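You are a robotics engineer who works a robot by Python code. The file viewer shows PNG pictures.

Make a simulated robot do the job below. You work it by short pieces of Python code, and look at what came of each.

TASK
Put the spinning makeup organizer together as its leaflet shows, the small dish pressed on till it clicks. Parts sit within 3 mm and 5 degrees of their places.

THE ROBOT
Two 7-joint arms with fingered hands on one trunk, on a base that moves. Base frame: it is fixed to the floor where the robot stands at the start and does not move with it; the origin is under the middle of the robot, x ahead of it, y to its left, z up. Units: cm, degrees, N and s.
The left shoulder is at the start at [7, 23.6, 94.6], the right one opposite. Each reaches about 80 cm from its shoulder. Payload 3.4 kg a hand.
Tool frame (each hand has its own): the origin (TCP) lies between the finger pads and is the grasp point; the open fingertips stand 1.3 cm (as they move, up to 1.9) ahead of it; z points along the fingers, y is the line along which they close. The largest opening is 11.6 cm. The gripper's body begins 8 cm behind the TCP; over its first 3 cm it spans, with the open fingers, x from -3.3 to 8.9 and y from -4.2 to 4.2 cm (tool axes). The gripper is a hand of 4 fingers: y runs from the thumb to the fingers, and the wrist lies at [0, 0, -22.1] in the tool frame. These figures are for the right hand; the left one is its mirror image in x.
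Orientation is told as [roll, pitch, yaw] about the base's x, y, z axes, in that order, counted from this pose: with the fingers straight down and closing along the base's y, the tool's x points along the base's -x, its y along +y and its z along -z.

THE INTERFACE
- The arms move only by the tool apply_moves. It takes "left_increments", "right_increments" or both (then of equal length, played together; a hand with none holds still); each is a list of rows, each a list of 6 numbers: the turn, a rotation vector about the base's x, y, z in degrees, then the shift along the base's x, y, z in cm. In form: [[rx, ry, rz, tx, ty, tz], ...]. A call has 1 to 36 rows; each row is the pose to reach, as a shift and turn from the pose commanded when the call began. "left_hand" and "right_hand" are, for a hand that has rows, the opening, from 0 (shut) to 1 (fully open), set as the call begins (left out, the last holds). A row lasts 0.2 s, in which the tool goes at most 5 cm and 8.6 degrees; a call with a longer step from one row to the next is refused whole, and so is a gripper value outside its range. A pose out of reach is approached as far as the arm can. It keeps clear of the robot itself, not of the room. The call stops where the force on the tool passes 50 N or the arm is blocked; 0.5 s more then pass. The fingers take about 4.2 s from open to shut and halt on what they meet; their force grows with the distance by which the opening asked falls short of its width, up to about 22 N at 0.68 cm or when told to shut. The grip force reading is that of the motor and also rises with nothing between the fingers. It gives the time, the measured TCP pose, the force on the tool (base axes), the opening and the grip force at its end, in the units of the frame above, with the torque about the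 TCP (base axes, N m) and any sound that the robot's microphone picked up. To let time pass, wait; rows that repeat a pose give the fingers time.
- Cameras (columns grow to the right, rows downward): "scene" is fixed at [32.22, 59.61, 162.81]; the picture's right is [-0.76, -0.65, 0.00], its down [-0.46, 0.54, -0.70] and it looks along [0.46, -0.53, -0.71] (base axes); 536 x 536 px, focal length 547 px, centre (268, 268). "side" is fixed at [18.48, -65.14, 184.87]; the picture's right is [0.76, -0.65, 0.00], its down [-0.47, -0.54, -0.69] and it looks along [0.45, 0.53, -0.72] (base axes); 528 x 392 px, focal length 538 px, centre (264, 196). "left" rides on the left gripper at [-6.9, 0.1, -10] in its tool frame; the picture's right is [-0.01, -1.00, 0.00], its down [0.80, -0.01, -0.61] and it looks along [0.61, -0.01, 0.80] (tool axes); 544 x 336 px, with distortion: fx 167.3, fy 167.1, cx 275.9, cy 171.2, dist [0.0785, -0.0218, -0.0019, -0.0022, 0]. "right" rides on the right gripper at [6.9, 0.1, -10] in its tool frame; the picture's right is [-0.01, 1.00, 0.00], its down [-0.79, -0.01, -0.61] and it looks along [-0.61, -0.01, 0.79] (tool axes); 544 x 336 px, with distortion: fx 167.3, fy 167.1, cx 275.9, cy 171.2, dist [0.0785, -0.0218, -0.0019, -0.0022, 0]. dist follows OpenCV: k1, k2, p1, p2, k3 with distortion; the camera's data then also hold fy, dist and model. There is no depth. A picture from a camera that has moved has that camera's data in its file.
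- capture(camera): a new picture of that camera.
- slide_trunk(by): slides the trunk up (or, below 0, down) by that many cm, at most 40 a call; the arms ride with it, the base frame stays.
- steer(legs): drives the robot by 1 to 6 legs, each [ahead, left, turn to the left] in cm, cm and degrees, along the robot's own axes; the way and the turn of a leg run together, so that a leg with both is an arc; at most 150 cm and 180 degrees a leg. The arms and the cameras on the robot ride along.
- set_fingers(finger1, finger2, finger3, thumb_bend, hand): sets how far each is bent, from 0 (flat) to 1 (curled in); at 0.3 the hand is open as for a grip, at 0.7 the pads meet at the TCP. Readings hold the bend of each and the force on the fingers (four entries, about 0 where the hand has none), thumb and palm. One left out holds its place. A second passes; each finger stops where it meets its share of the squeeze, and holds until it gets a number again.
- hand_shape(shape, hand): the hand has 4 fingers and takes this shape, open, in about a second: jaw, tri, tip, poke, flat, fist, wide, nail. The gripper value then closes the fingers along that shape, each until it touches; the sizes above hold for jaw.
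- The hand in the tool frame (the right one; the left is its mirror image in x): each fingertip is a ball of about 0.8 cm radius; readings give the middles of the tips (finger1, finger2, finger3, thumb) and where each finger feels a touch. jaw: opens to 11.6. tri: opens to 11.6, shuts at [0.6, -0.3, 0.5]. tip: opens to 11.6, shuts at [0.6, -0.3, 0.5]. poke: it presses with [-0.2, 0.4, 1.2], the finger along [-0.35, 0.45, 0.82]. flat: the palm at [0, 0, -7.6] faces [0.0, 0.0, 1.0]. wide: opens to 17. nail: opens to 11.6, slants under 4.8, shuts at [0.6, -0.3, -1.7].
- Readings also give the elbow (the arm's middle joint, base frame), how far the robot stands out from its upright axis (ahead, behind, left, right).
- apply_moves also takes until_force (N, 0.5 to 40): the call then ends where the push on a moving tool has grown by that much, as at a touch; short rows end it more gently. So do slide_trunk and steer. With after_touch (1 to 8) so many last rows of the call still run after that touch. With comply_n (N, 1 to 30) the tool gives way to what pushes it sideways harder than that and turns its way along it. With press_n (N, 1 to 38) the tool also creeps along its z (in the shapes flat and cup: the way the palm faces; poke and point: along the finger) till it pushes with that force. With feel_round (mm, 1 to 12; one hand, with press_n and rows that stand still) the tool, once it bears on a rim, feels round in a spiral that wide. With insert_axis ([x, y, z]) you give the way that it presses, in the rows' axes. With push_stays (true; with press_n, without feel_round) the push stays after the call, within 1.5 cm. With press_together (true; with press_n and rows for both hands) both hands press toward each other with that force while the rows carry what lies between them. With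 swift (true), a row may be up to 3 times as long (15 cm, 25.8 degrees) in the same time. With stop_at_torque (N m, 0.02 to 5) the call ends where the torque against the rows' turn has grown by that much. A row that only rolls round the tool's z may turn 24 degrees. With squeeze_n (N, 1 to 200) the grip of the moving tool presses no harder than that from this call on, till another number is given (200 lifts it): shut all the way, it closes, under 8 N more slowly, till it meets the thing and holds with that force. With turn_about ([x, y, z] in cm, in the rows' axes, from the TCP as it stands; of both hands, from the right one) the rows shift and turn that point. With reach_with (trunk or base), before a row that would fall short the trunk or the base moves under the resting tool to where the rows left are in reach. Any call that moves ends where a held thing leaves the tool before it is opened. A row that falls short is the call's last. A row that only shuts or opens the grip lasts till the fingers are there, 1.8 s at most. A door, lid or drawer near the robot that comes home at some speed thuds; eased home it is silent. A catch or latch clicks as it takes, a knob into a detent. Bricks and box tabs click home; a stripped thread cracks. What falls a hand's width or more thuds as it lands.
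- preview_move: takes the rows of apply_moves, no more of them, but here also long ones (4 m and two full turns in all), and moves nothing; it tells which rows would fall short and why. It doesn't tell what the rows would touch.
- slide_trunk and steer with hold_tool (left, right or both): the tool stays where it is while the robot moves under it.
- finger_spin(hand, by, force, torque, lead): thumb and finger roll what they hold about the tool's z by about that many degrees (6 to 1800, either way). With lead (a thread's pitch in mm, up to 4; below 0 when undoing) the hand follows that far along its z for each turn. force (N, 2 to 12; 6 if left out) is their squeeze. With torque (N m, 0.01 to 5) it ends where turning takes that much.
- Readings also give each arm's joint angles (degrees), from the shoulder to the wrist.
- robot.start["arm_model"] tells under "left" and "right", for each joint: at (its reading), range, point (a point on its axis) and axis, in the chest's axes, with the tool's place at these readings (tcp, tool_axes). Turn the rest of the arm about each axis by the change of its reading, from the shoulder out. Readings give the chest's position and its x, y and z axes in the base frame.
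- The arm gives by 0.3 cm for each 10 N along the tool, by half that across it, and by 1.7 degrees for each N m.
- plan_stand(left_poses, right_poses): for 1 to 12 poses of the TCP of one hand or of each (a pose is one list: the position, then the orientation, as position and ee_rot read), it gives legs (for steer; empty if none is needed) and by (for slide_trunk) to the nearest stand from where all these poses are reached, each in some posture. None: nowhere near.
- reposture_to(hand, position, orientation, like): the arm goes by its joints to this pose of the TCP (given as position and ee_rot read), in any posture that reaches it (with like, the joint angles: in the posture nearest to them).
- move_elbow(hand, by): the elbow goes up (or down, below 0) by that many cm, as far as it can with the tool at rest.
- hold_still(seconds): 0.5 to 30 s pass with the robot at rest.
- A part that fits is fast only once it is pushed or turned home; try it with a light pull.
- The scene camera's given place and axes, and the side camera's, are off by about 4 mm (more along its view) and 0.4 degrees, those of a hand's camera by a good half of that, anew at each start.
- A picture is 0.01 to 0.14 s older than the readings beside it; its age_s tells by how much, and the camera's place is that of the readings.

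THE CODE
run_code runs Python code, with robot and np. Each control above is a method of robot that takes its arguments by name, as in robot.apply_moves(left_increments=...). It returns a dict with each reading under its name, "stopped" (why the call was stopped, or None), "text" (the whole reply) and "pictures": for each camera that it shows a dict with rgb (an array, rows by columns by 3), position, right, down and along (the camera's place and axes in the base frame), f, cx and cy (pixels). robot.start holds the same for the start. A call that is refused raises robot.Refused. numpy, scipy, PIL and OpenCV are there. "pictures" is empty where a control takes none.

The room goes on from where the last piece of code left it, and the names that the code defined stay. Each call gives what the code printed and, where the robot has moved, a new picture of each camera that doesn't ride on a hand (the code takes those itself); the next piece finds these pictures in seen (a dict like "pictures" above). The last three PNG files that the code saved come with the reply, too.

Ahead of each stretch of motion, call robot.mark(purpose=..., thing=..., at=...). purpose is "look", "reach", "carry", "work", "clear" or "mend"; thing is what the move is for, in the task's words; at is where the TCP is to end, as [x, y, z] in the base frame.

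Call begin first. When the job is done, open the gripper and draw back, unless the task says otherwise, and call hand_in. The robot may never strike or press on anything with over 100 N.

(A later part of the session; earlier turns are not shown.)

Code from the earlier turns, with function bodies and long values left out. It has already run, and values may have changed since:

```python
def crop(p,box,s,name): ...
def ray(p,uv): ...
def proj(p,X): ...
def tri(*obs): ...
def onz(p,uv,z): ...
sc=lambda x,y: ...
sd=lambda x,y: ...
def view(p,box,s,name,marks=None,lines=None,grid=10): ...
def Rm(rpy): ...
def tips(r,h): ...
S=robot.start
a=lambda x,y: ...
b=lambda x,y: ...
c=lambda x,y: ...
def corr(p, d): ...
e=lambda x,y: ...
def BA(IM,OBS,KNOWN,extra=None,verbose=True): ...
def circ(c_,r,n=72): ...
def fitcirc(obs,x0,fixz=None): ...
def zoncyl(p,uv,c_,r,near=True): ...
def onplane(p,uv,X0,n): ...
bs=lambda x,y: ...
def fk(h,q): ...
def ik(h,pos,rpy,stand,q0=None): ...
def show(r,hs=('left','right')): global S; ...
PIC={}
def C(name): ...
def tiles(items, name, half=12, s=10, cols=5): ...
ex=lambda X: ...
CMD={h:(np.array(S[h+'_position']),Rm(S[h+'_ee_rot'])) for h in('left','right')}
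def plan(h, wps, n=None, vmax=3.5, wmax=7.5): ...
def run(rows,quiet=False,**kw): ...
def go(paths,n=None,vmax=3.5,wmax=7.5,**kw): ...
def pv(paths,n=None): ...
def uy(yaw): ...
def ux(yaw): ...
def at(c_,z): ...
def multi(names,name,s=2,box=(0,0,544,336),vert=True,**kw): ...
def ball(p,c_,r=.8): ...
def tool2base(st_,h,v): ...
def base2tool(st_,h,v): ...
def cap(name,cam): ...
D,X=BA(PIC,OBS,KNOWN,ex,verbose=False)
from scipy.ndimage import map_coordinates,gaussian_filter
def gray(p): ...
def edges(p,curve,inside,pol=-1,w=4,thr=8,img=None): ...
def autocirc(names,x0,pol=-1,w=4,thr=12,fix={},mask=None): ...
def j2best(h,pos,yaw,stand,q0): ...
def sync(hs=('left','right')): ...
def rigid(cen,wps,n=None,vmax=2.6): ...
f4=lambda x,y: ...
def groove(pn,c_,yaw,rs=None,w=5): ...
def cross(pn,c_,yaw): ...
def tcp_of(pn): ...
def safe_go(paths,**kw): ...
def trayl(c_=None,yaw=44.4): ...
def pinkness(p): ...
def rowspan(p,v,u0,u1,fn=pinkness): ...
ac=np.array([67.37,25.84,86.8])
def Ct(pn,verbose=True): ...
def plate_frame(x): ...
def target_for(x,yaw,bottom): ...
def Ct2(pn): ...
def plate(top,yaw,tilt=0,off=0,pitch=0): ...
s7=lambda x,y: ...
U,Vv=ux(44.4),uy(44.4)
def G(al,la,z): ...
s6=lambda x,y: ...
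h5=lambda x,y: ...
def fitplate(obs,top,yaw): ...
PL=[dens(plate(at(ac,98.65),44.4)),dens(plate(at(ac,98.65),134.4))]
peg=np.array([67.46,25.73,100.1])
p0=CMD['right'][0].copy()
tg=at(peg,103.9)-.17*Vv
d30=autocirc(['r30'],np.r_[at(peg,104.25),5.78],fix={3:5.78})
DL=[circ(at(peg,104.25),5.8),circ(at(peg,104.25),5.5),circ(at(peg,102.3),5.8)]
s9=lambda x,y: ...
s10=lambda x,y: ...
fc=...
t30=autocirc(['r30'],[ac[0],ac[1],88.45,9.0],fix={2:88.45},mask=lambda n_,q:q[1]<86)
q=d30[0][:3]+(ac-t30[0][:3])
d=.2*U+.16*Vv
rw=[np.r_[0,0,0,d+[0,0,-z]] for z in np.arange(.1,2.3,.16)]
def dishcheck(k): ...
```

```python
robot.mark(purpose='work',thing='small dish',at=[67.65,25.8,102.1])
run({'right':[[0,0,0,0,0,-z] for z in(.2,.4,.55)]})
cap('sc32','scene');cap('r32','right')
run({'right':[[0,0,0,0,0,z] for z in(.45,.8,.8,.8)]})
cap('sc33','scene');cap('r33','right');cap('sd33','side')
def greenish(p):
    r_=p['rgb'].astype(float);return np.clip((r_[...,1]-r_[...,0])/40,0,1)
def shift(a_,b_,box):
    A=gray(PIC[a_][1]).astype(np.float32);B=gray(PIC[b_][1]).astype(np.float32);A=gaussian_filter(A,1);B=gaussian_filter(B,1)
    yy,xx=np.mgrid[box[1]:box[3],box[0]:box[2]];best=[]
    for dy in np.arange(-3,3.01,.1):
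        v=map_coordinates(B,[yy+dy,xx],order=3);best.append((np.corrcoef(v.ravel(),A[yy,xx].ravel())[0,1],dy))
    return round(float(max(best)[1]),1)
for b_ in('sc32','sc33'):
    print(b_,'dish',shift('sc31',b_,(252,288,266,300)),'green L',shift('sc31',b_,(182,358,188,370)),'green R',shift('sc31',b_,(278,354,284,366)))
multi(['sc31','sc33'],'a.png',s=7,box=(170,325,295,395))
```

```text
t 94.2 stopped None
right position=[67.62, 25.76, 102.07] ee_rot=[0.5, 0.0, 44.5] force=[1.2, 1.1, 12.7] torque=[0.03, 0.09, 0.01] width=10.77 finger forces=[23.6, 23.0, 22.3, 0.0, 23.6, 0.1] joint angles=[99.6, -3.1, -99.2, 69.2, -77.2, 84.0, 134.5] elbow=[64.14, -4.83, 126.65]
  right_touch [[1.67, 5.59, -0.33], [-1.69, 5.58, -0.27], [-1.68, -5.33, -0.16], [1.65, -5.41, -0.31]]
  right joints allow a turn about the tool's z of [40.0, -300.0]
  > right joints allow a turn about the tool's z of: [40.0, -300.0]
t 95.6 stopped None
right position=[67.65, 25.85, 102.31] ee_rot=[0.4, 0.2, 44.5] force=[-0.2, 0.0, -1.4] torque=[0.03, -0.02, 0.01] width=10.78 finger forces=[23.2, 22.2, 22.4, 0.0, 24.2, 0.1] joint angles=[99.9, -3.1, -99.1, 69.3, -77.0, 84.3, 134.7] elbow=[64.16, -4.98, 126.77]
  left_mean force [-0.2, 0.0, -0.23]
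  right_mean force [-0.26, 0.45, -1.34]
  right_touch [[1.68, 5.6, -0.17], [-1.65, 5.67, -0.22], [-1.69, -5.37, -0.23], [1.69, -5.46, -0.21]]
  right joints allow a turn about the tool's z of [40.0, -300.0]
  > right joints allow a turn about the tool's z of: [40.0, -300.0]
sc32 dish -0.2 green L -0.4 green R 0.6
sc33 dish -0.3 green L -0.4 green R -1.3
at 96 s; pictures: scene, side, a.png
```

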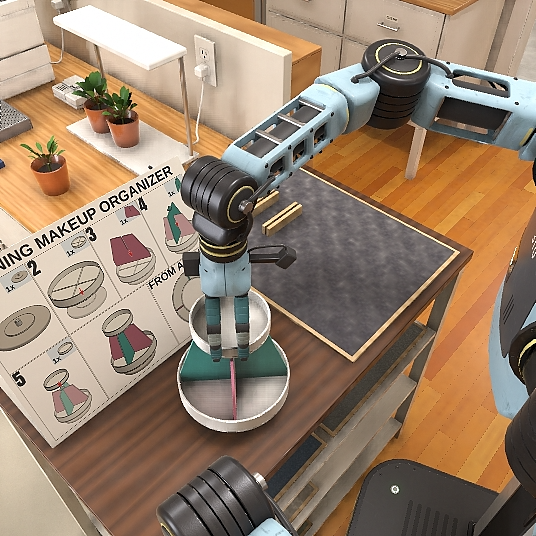

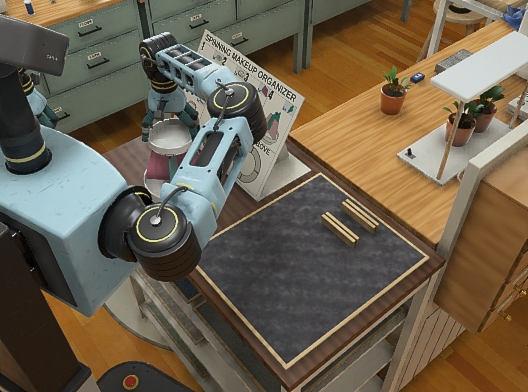

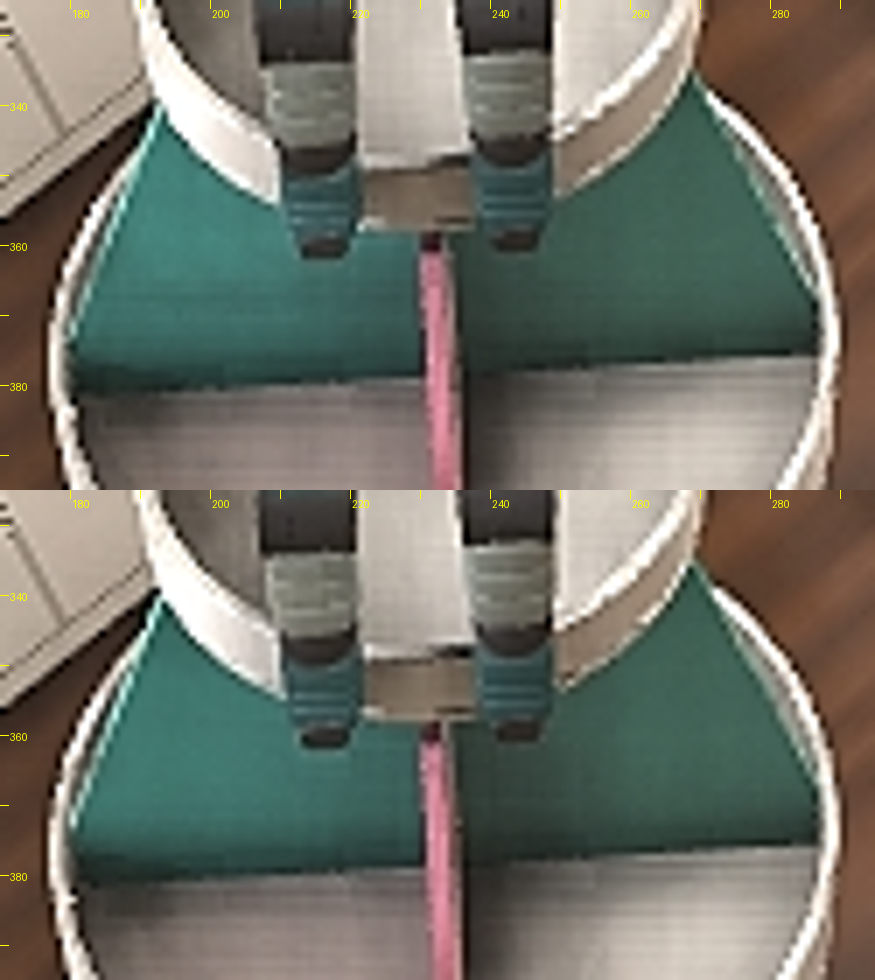

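```python
robot.mark(purpose='work',thing='small dish',at=[67.65,25.8,102.05])
run({'right':[[0,0,0,0,0,-.3]]})
robot.mark(purpose='clear',thing='small dish',at=[68,-8,108])
run({'right':[[0]*6]},right_hand=.85)
assert S['right_width']>12.5
p0=CMD['right'][0].copy()
safe_go({'right':[(p0+[0,0,4],[0,0,44.4]),(p0+[0,-8,7],[0,0,44.4]),([68,-8,108],[0,0,44.4])]},vmax=3)
cap('sc34','scene');cap('sd34','side');cap('r34','right')
DL=[circ(at(ac,102.4),5.8),circ(at(ac,88.38),9.0)]+PL
view(C('sc34'),(160,270,310,440),6,'a.png');view(C('sd34'),(130,105,230,215),9,'b.png',lines=DL)
view(C('r34'),(300,60,544,300),4,'c.png')
```

```text
t 96.5 stopped None
right position=[67.49, 25.75, 102.14] ee_rot=[0.4, 0.1, 44.5] force=[0.6, 1.5, 1.3] torque=[0.09, 0.05, 0.0] width=10.78 finger forces=[23.2, 22.5, 22.3, 0.1, 24.0, 0.0] joint angles=[99.8, -3.1, -99.2, 69.5, -77.1, 84.1, 134.8] elbow=[64.57, -4.93, 126.8]
  right_touch [[1.66, 5.63, -0.23], [-1.64, 5.59, -0.19], [-1.65, -5.32, -0.27], [1.74, -5.39, -0.09]]
  right joints allow a turn about the tool's z of [40.0, -300.0]
  > right joints allow a turn about the tool's z of: [40.0, -300.0]
t 97.6 stopped None
right position=[67.57, 25.8, 102.1] ee_rot=[0.3, 0.3, 44.5] force=[-0.8, 0.5, -0.1] torque=[-0.02, -0.02, 0.0] width=14.51 finger forces=[0.0, 0.0, 0.0, 0.0, 0.0, 0.0] joint angles=[99.8, -3.1, -99.3, 69.4, -77.1, 84.2, 134.8] elbow=[64.57, -4.93, 126.8]
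  left_mean force [0.23, 0.14, 0.06]
  right_mean force [0.17, 0.24, 1.09]
  right joints allow a turn about the tool's z of [40.0, -300.0]
  > right joints allow a turn about the tool's z of: [40.0, -300.0]
t 101.8 stopped None
right position=[67.92, -8.17, 108.08] ee_rot=[-0.2, 0.2, 44.5] force=[0.0, 0.0, 0.2] torque=[-0.04, 0.0, 0.01] width=14.52 finger forces=[0.0, 0.1, 0.0, 0.1, 0.0, 0.1] joint angles=[109.0, 69.7, -94.4, 129.4, -76.6, 96.2, 123.9] elbow=[58.88, -37.14, 126.47]
  right joints allow a turn about the tool's z of [50.0, -290.0]
  > right joints allow a turn about the tool's z of: [50.0, -290.0]
at 102 s; pictures: scene, side, a.png, b.png, c.png
```

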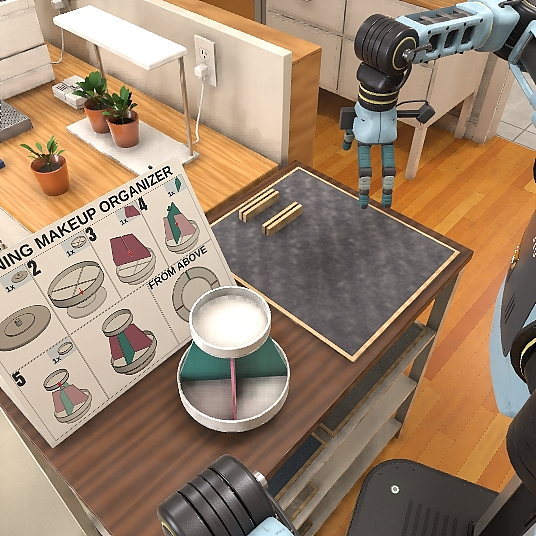

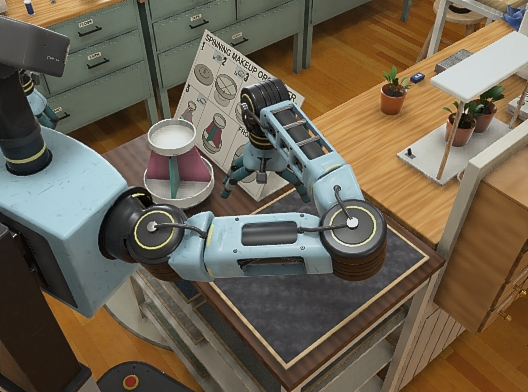

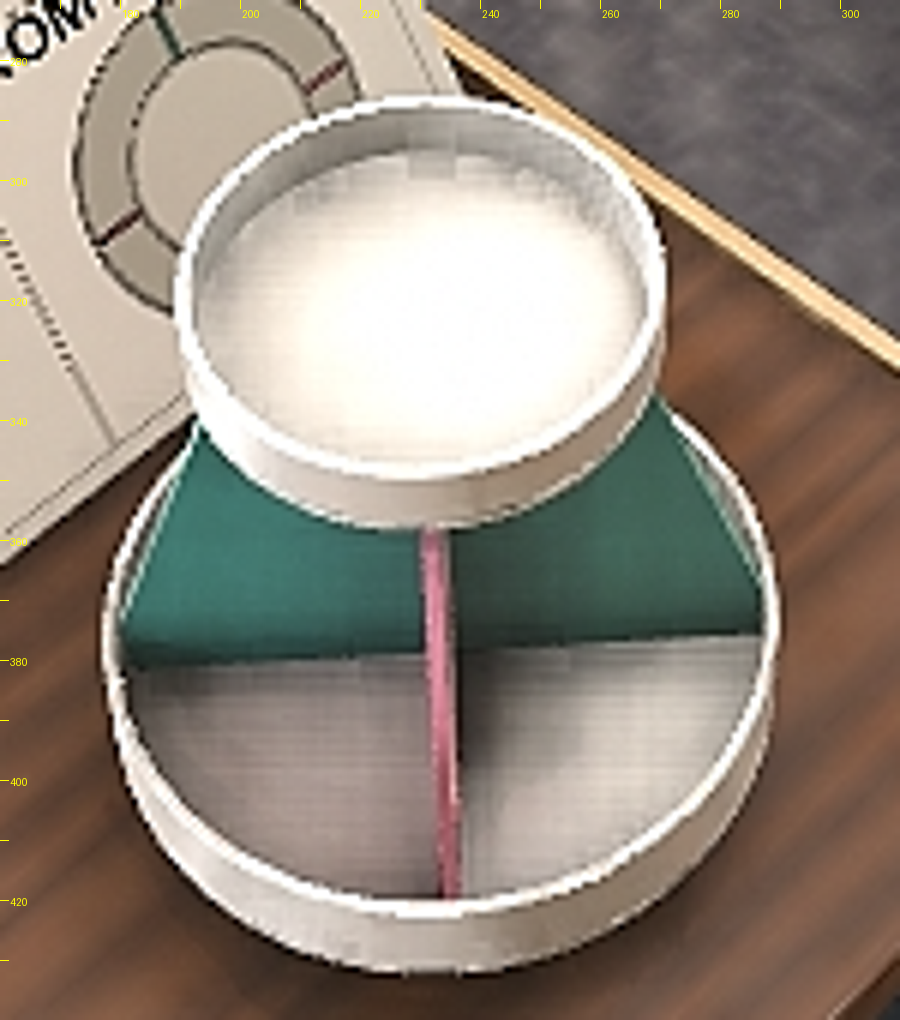

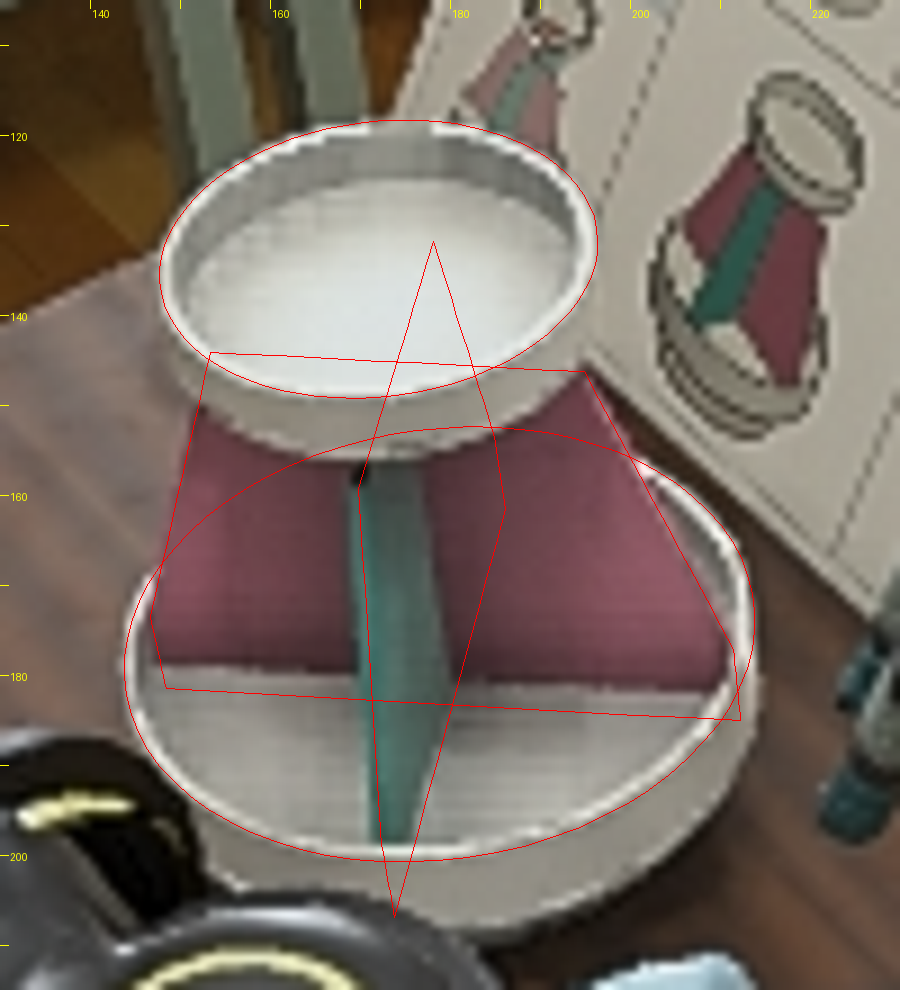

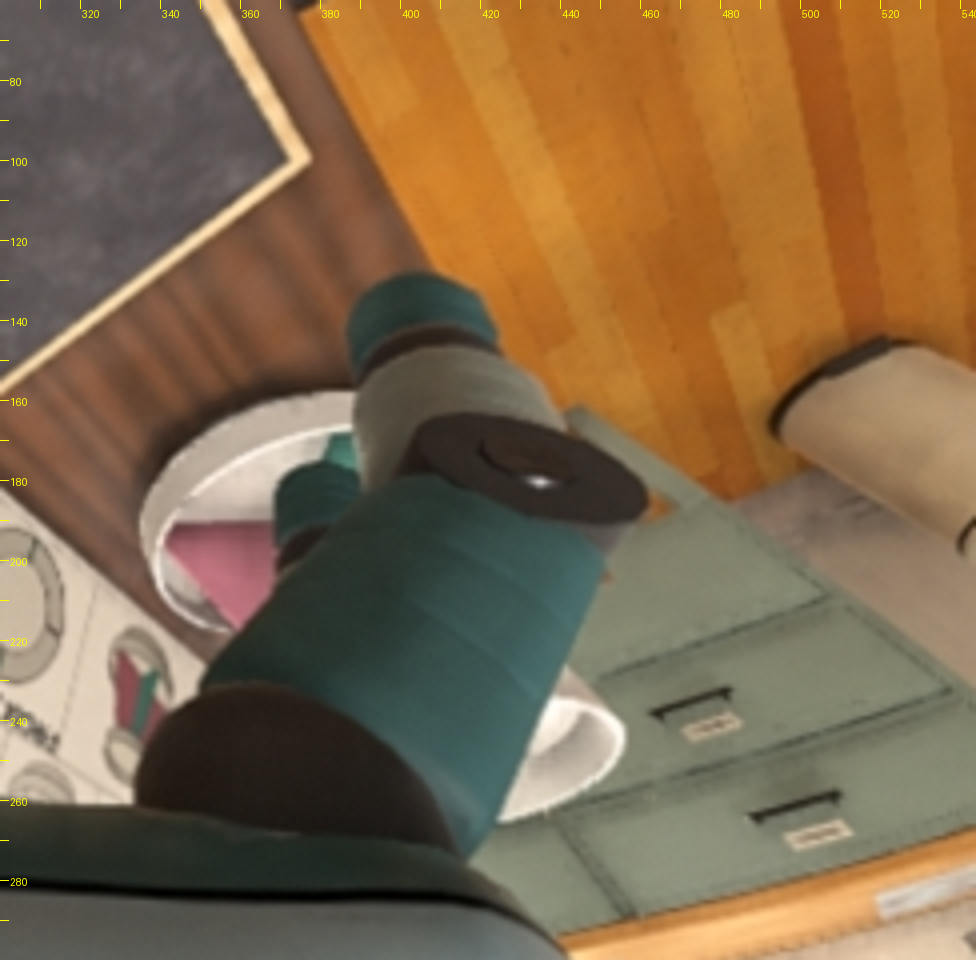

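```python
s6=lambda x,y:(160+x/6,270+y/6);s9=lambda x,y:(130+x/9,105+y/9)
f1=fitcirc([(C('sc34'),[s6(*q) for q in[(182,295),(425,103),(658,280),(415,472)]]),(C('sd34'),[s9(*q) for q in[(168,275),(589,243),(355,393),(440,128),(300,139)]])],[67.4,25.7,102.4,5.65])
f2=fitcirc([(C('sc34'),[s6(*q) for q in[(110,640),(772,620),(430,909),(200,830),(680,820)]]),(C('sd34'),[s9(*q) for q in[(131,665),(746,620),(400,852)]])],[67.4,25.7,88.4,8.85])
print('dish',f1,'tray',f2,'pin',X['bpeg'])
```

```text
dish (array([ 67.33,  25.81, 102.46,   5.58]), np.float64(0.039909964987360054)) tray (array([67.32, 25.84, 88.55,  8.79]), np.float64(0.041620187330394076)) pin [67.35 25.88 85.24]
at 102 s; pictures: none, as the robot has not moved
```

Request:
hand_in()

```text
Handed in.
```

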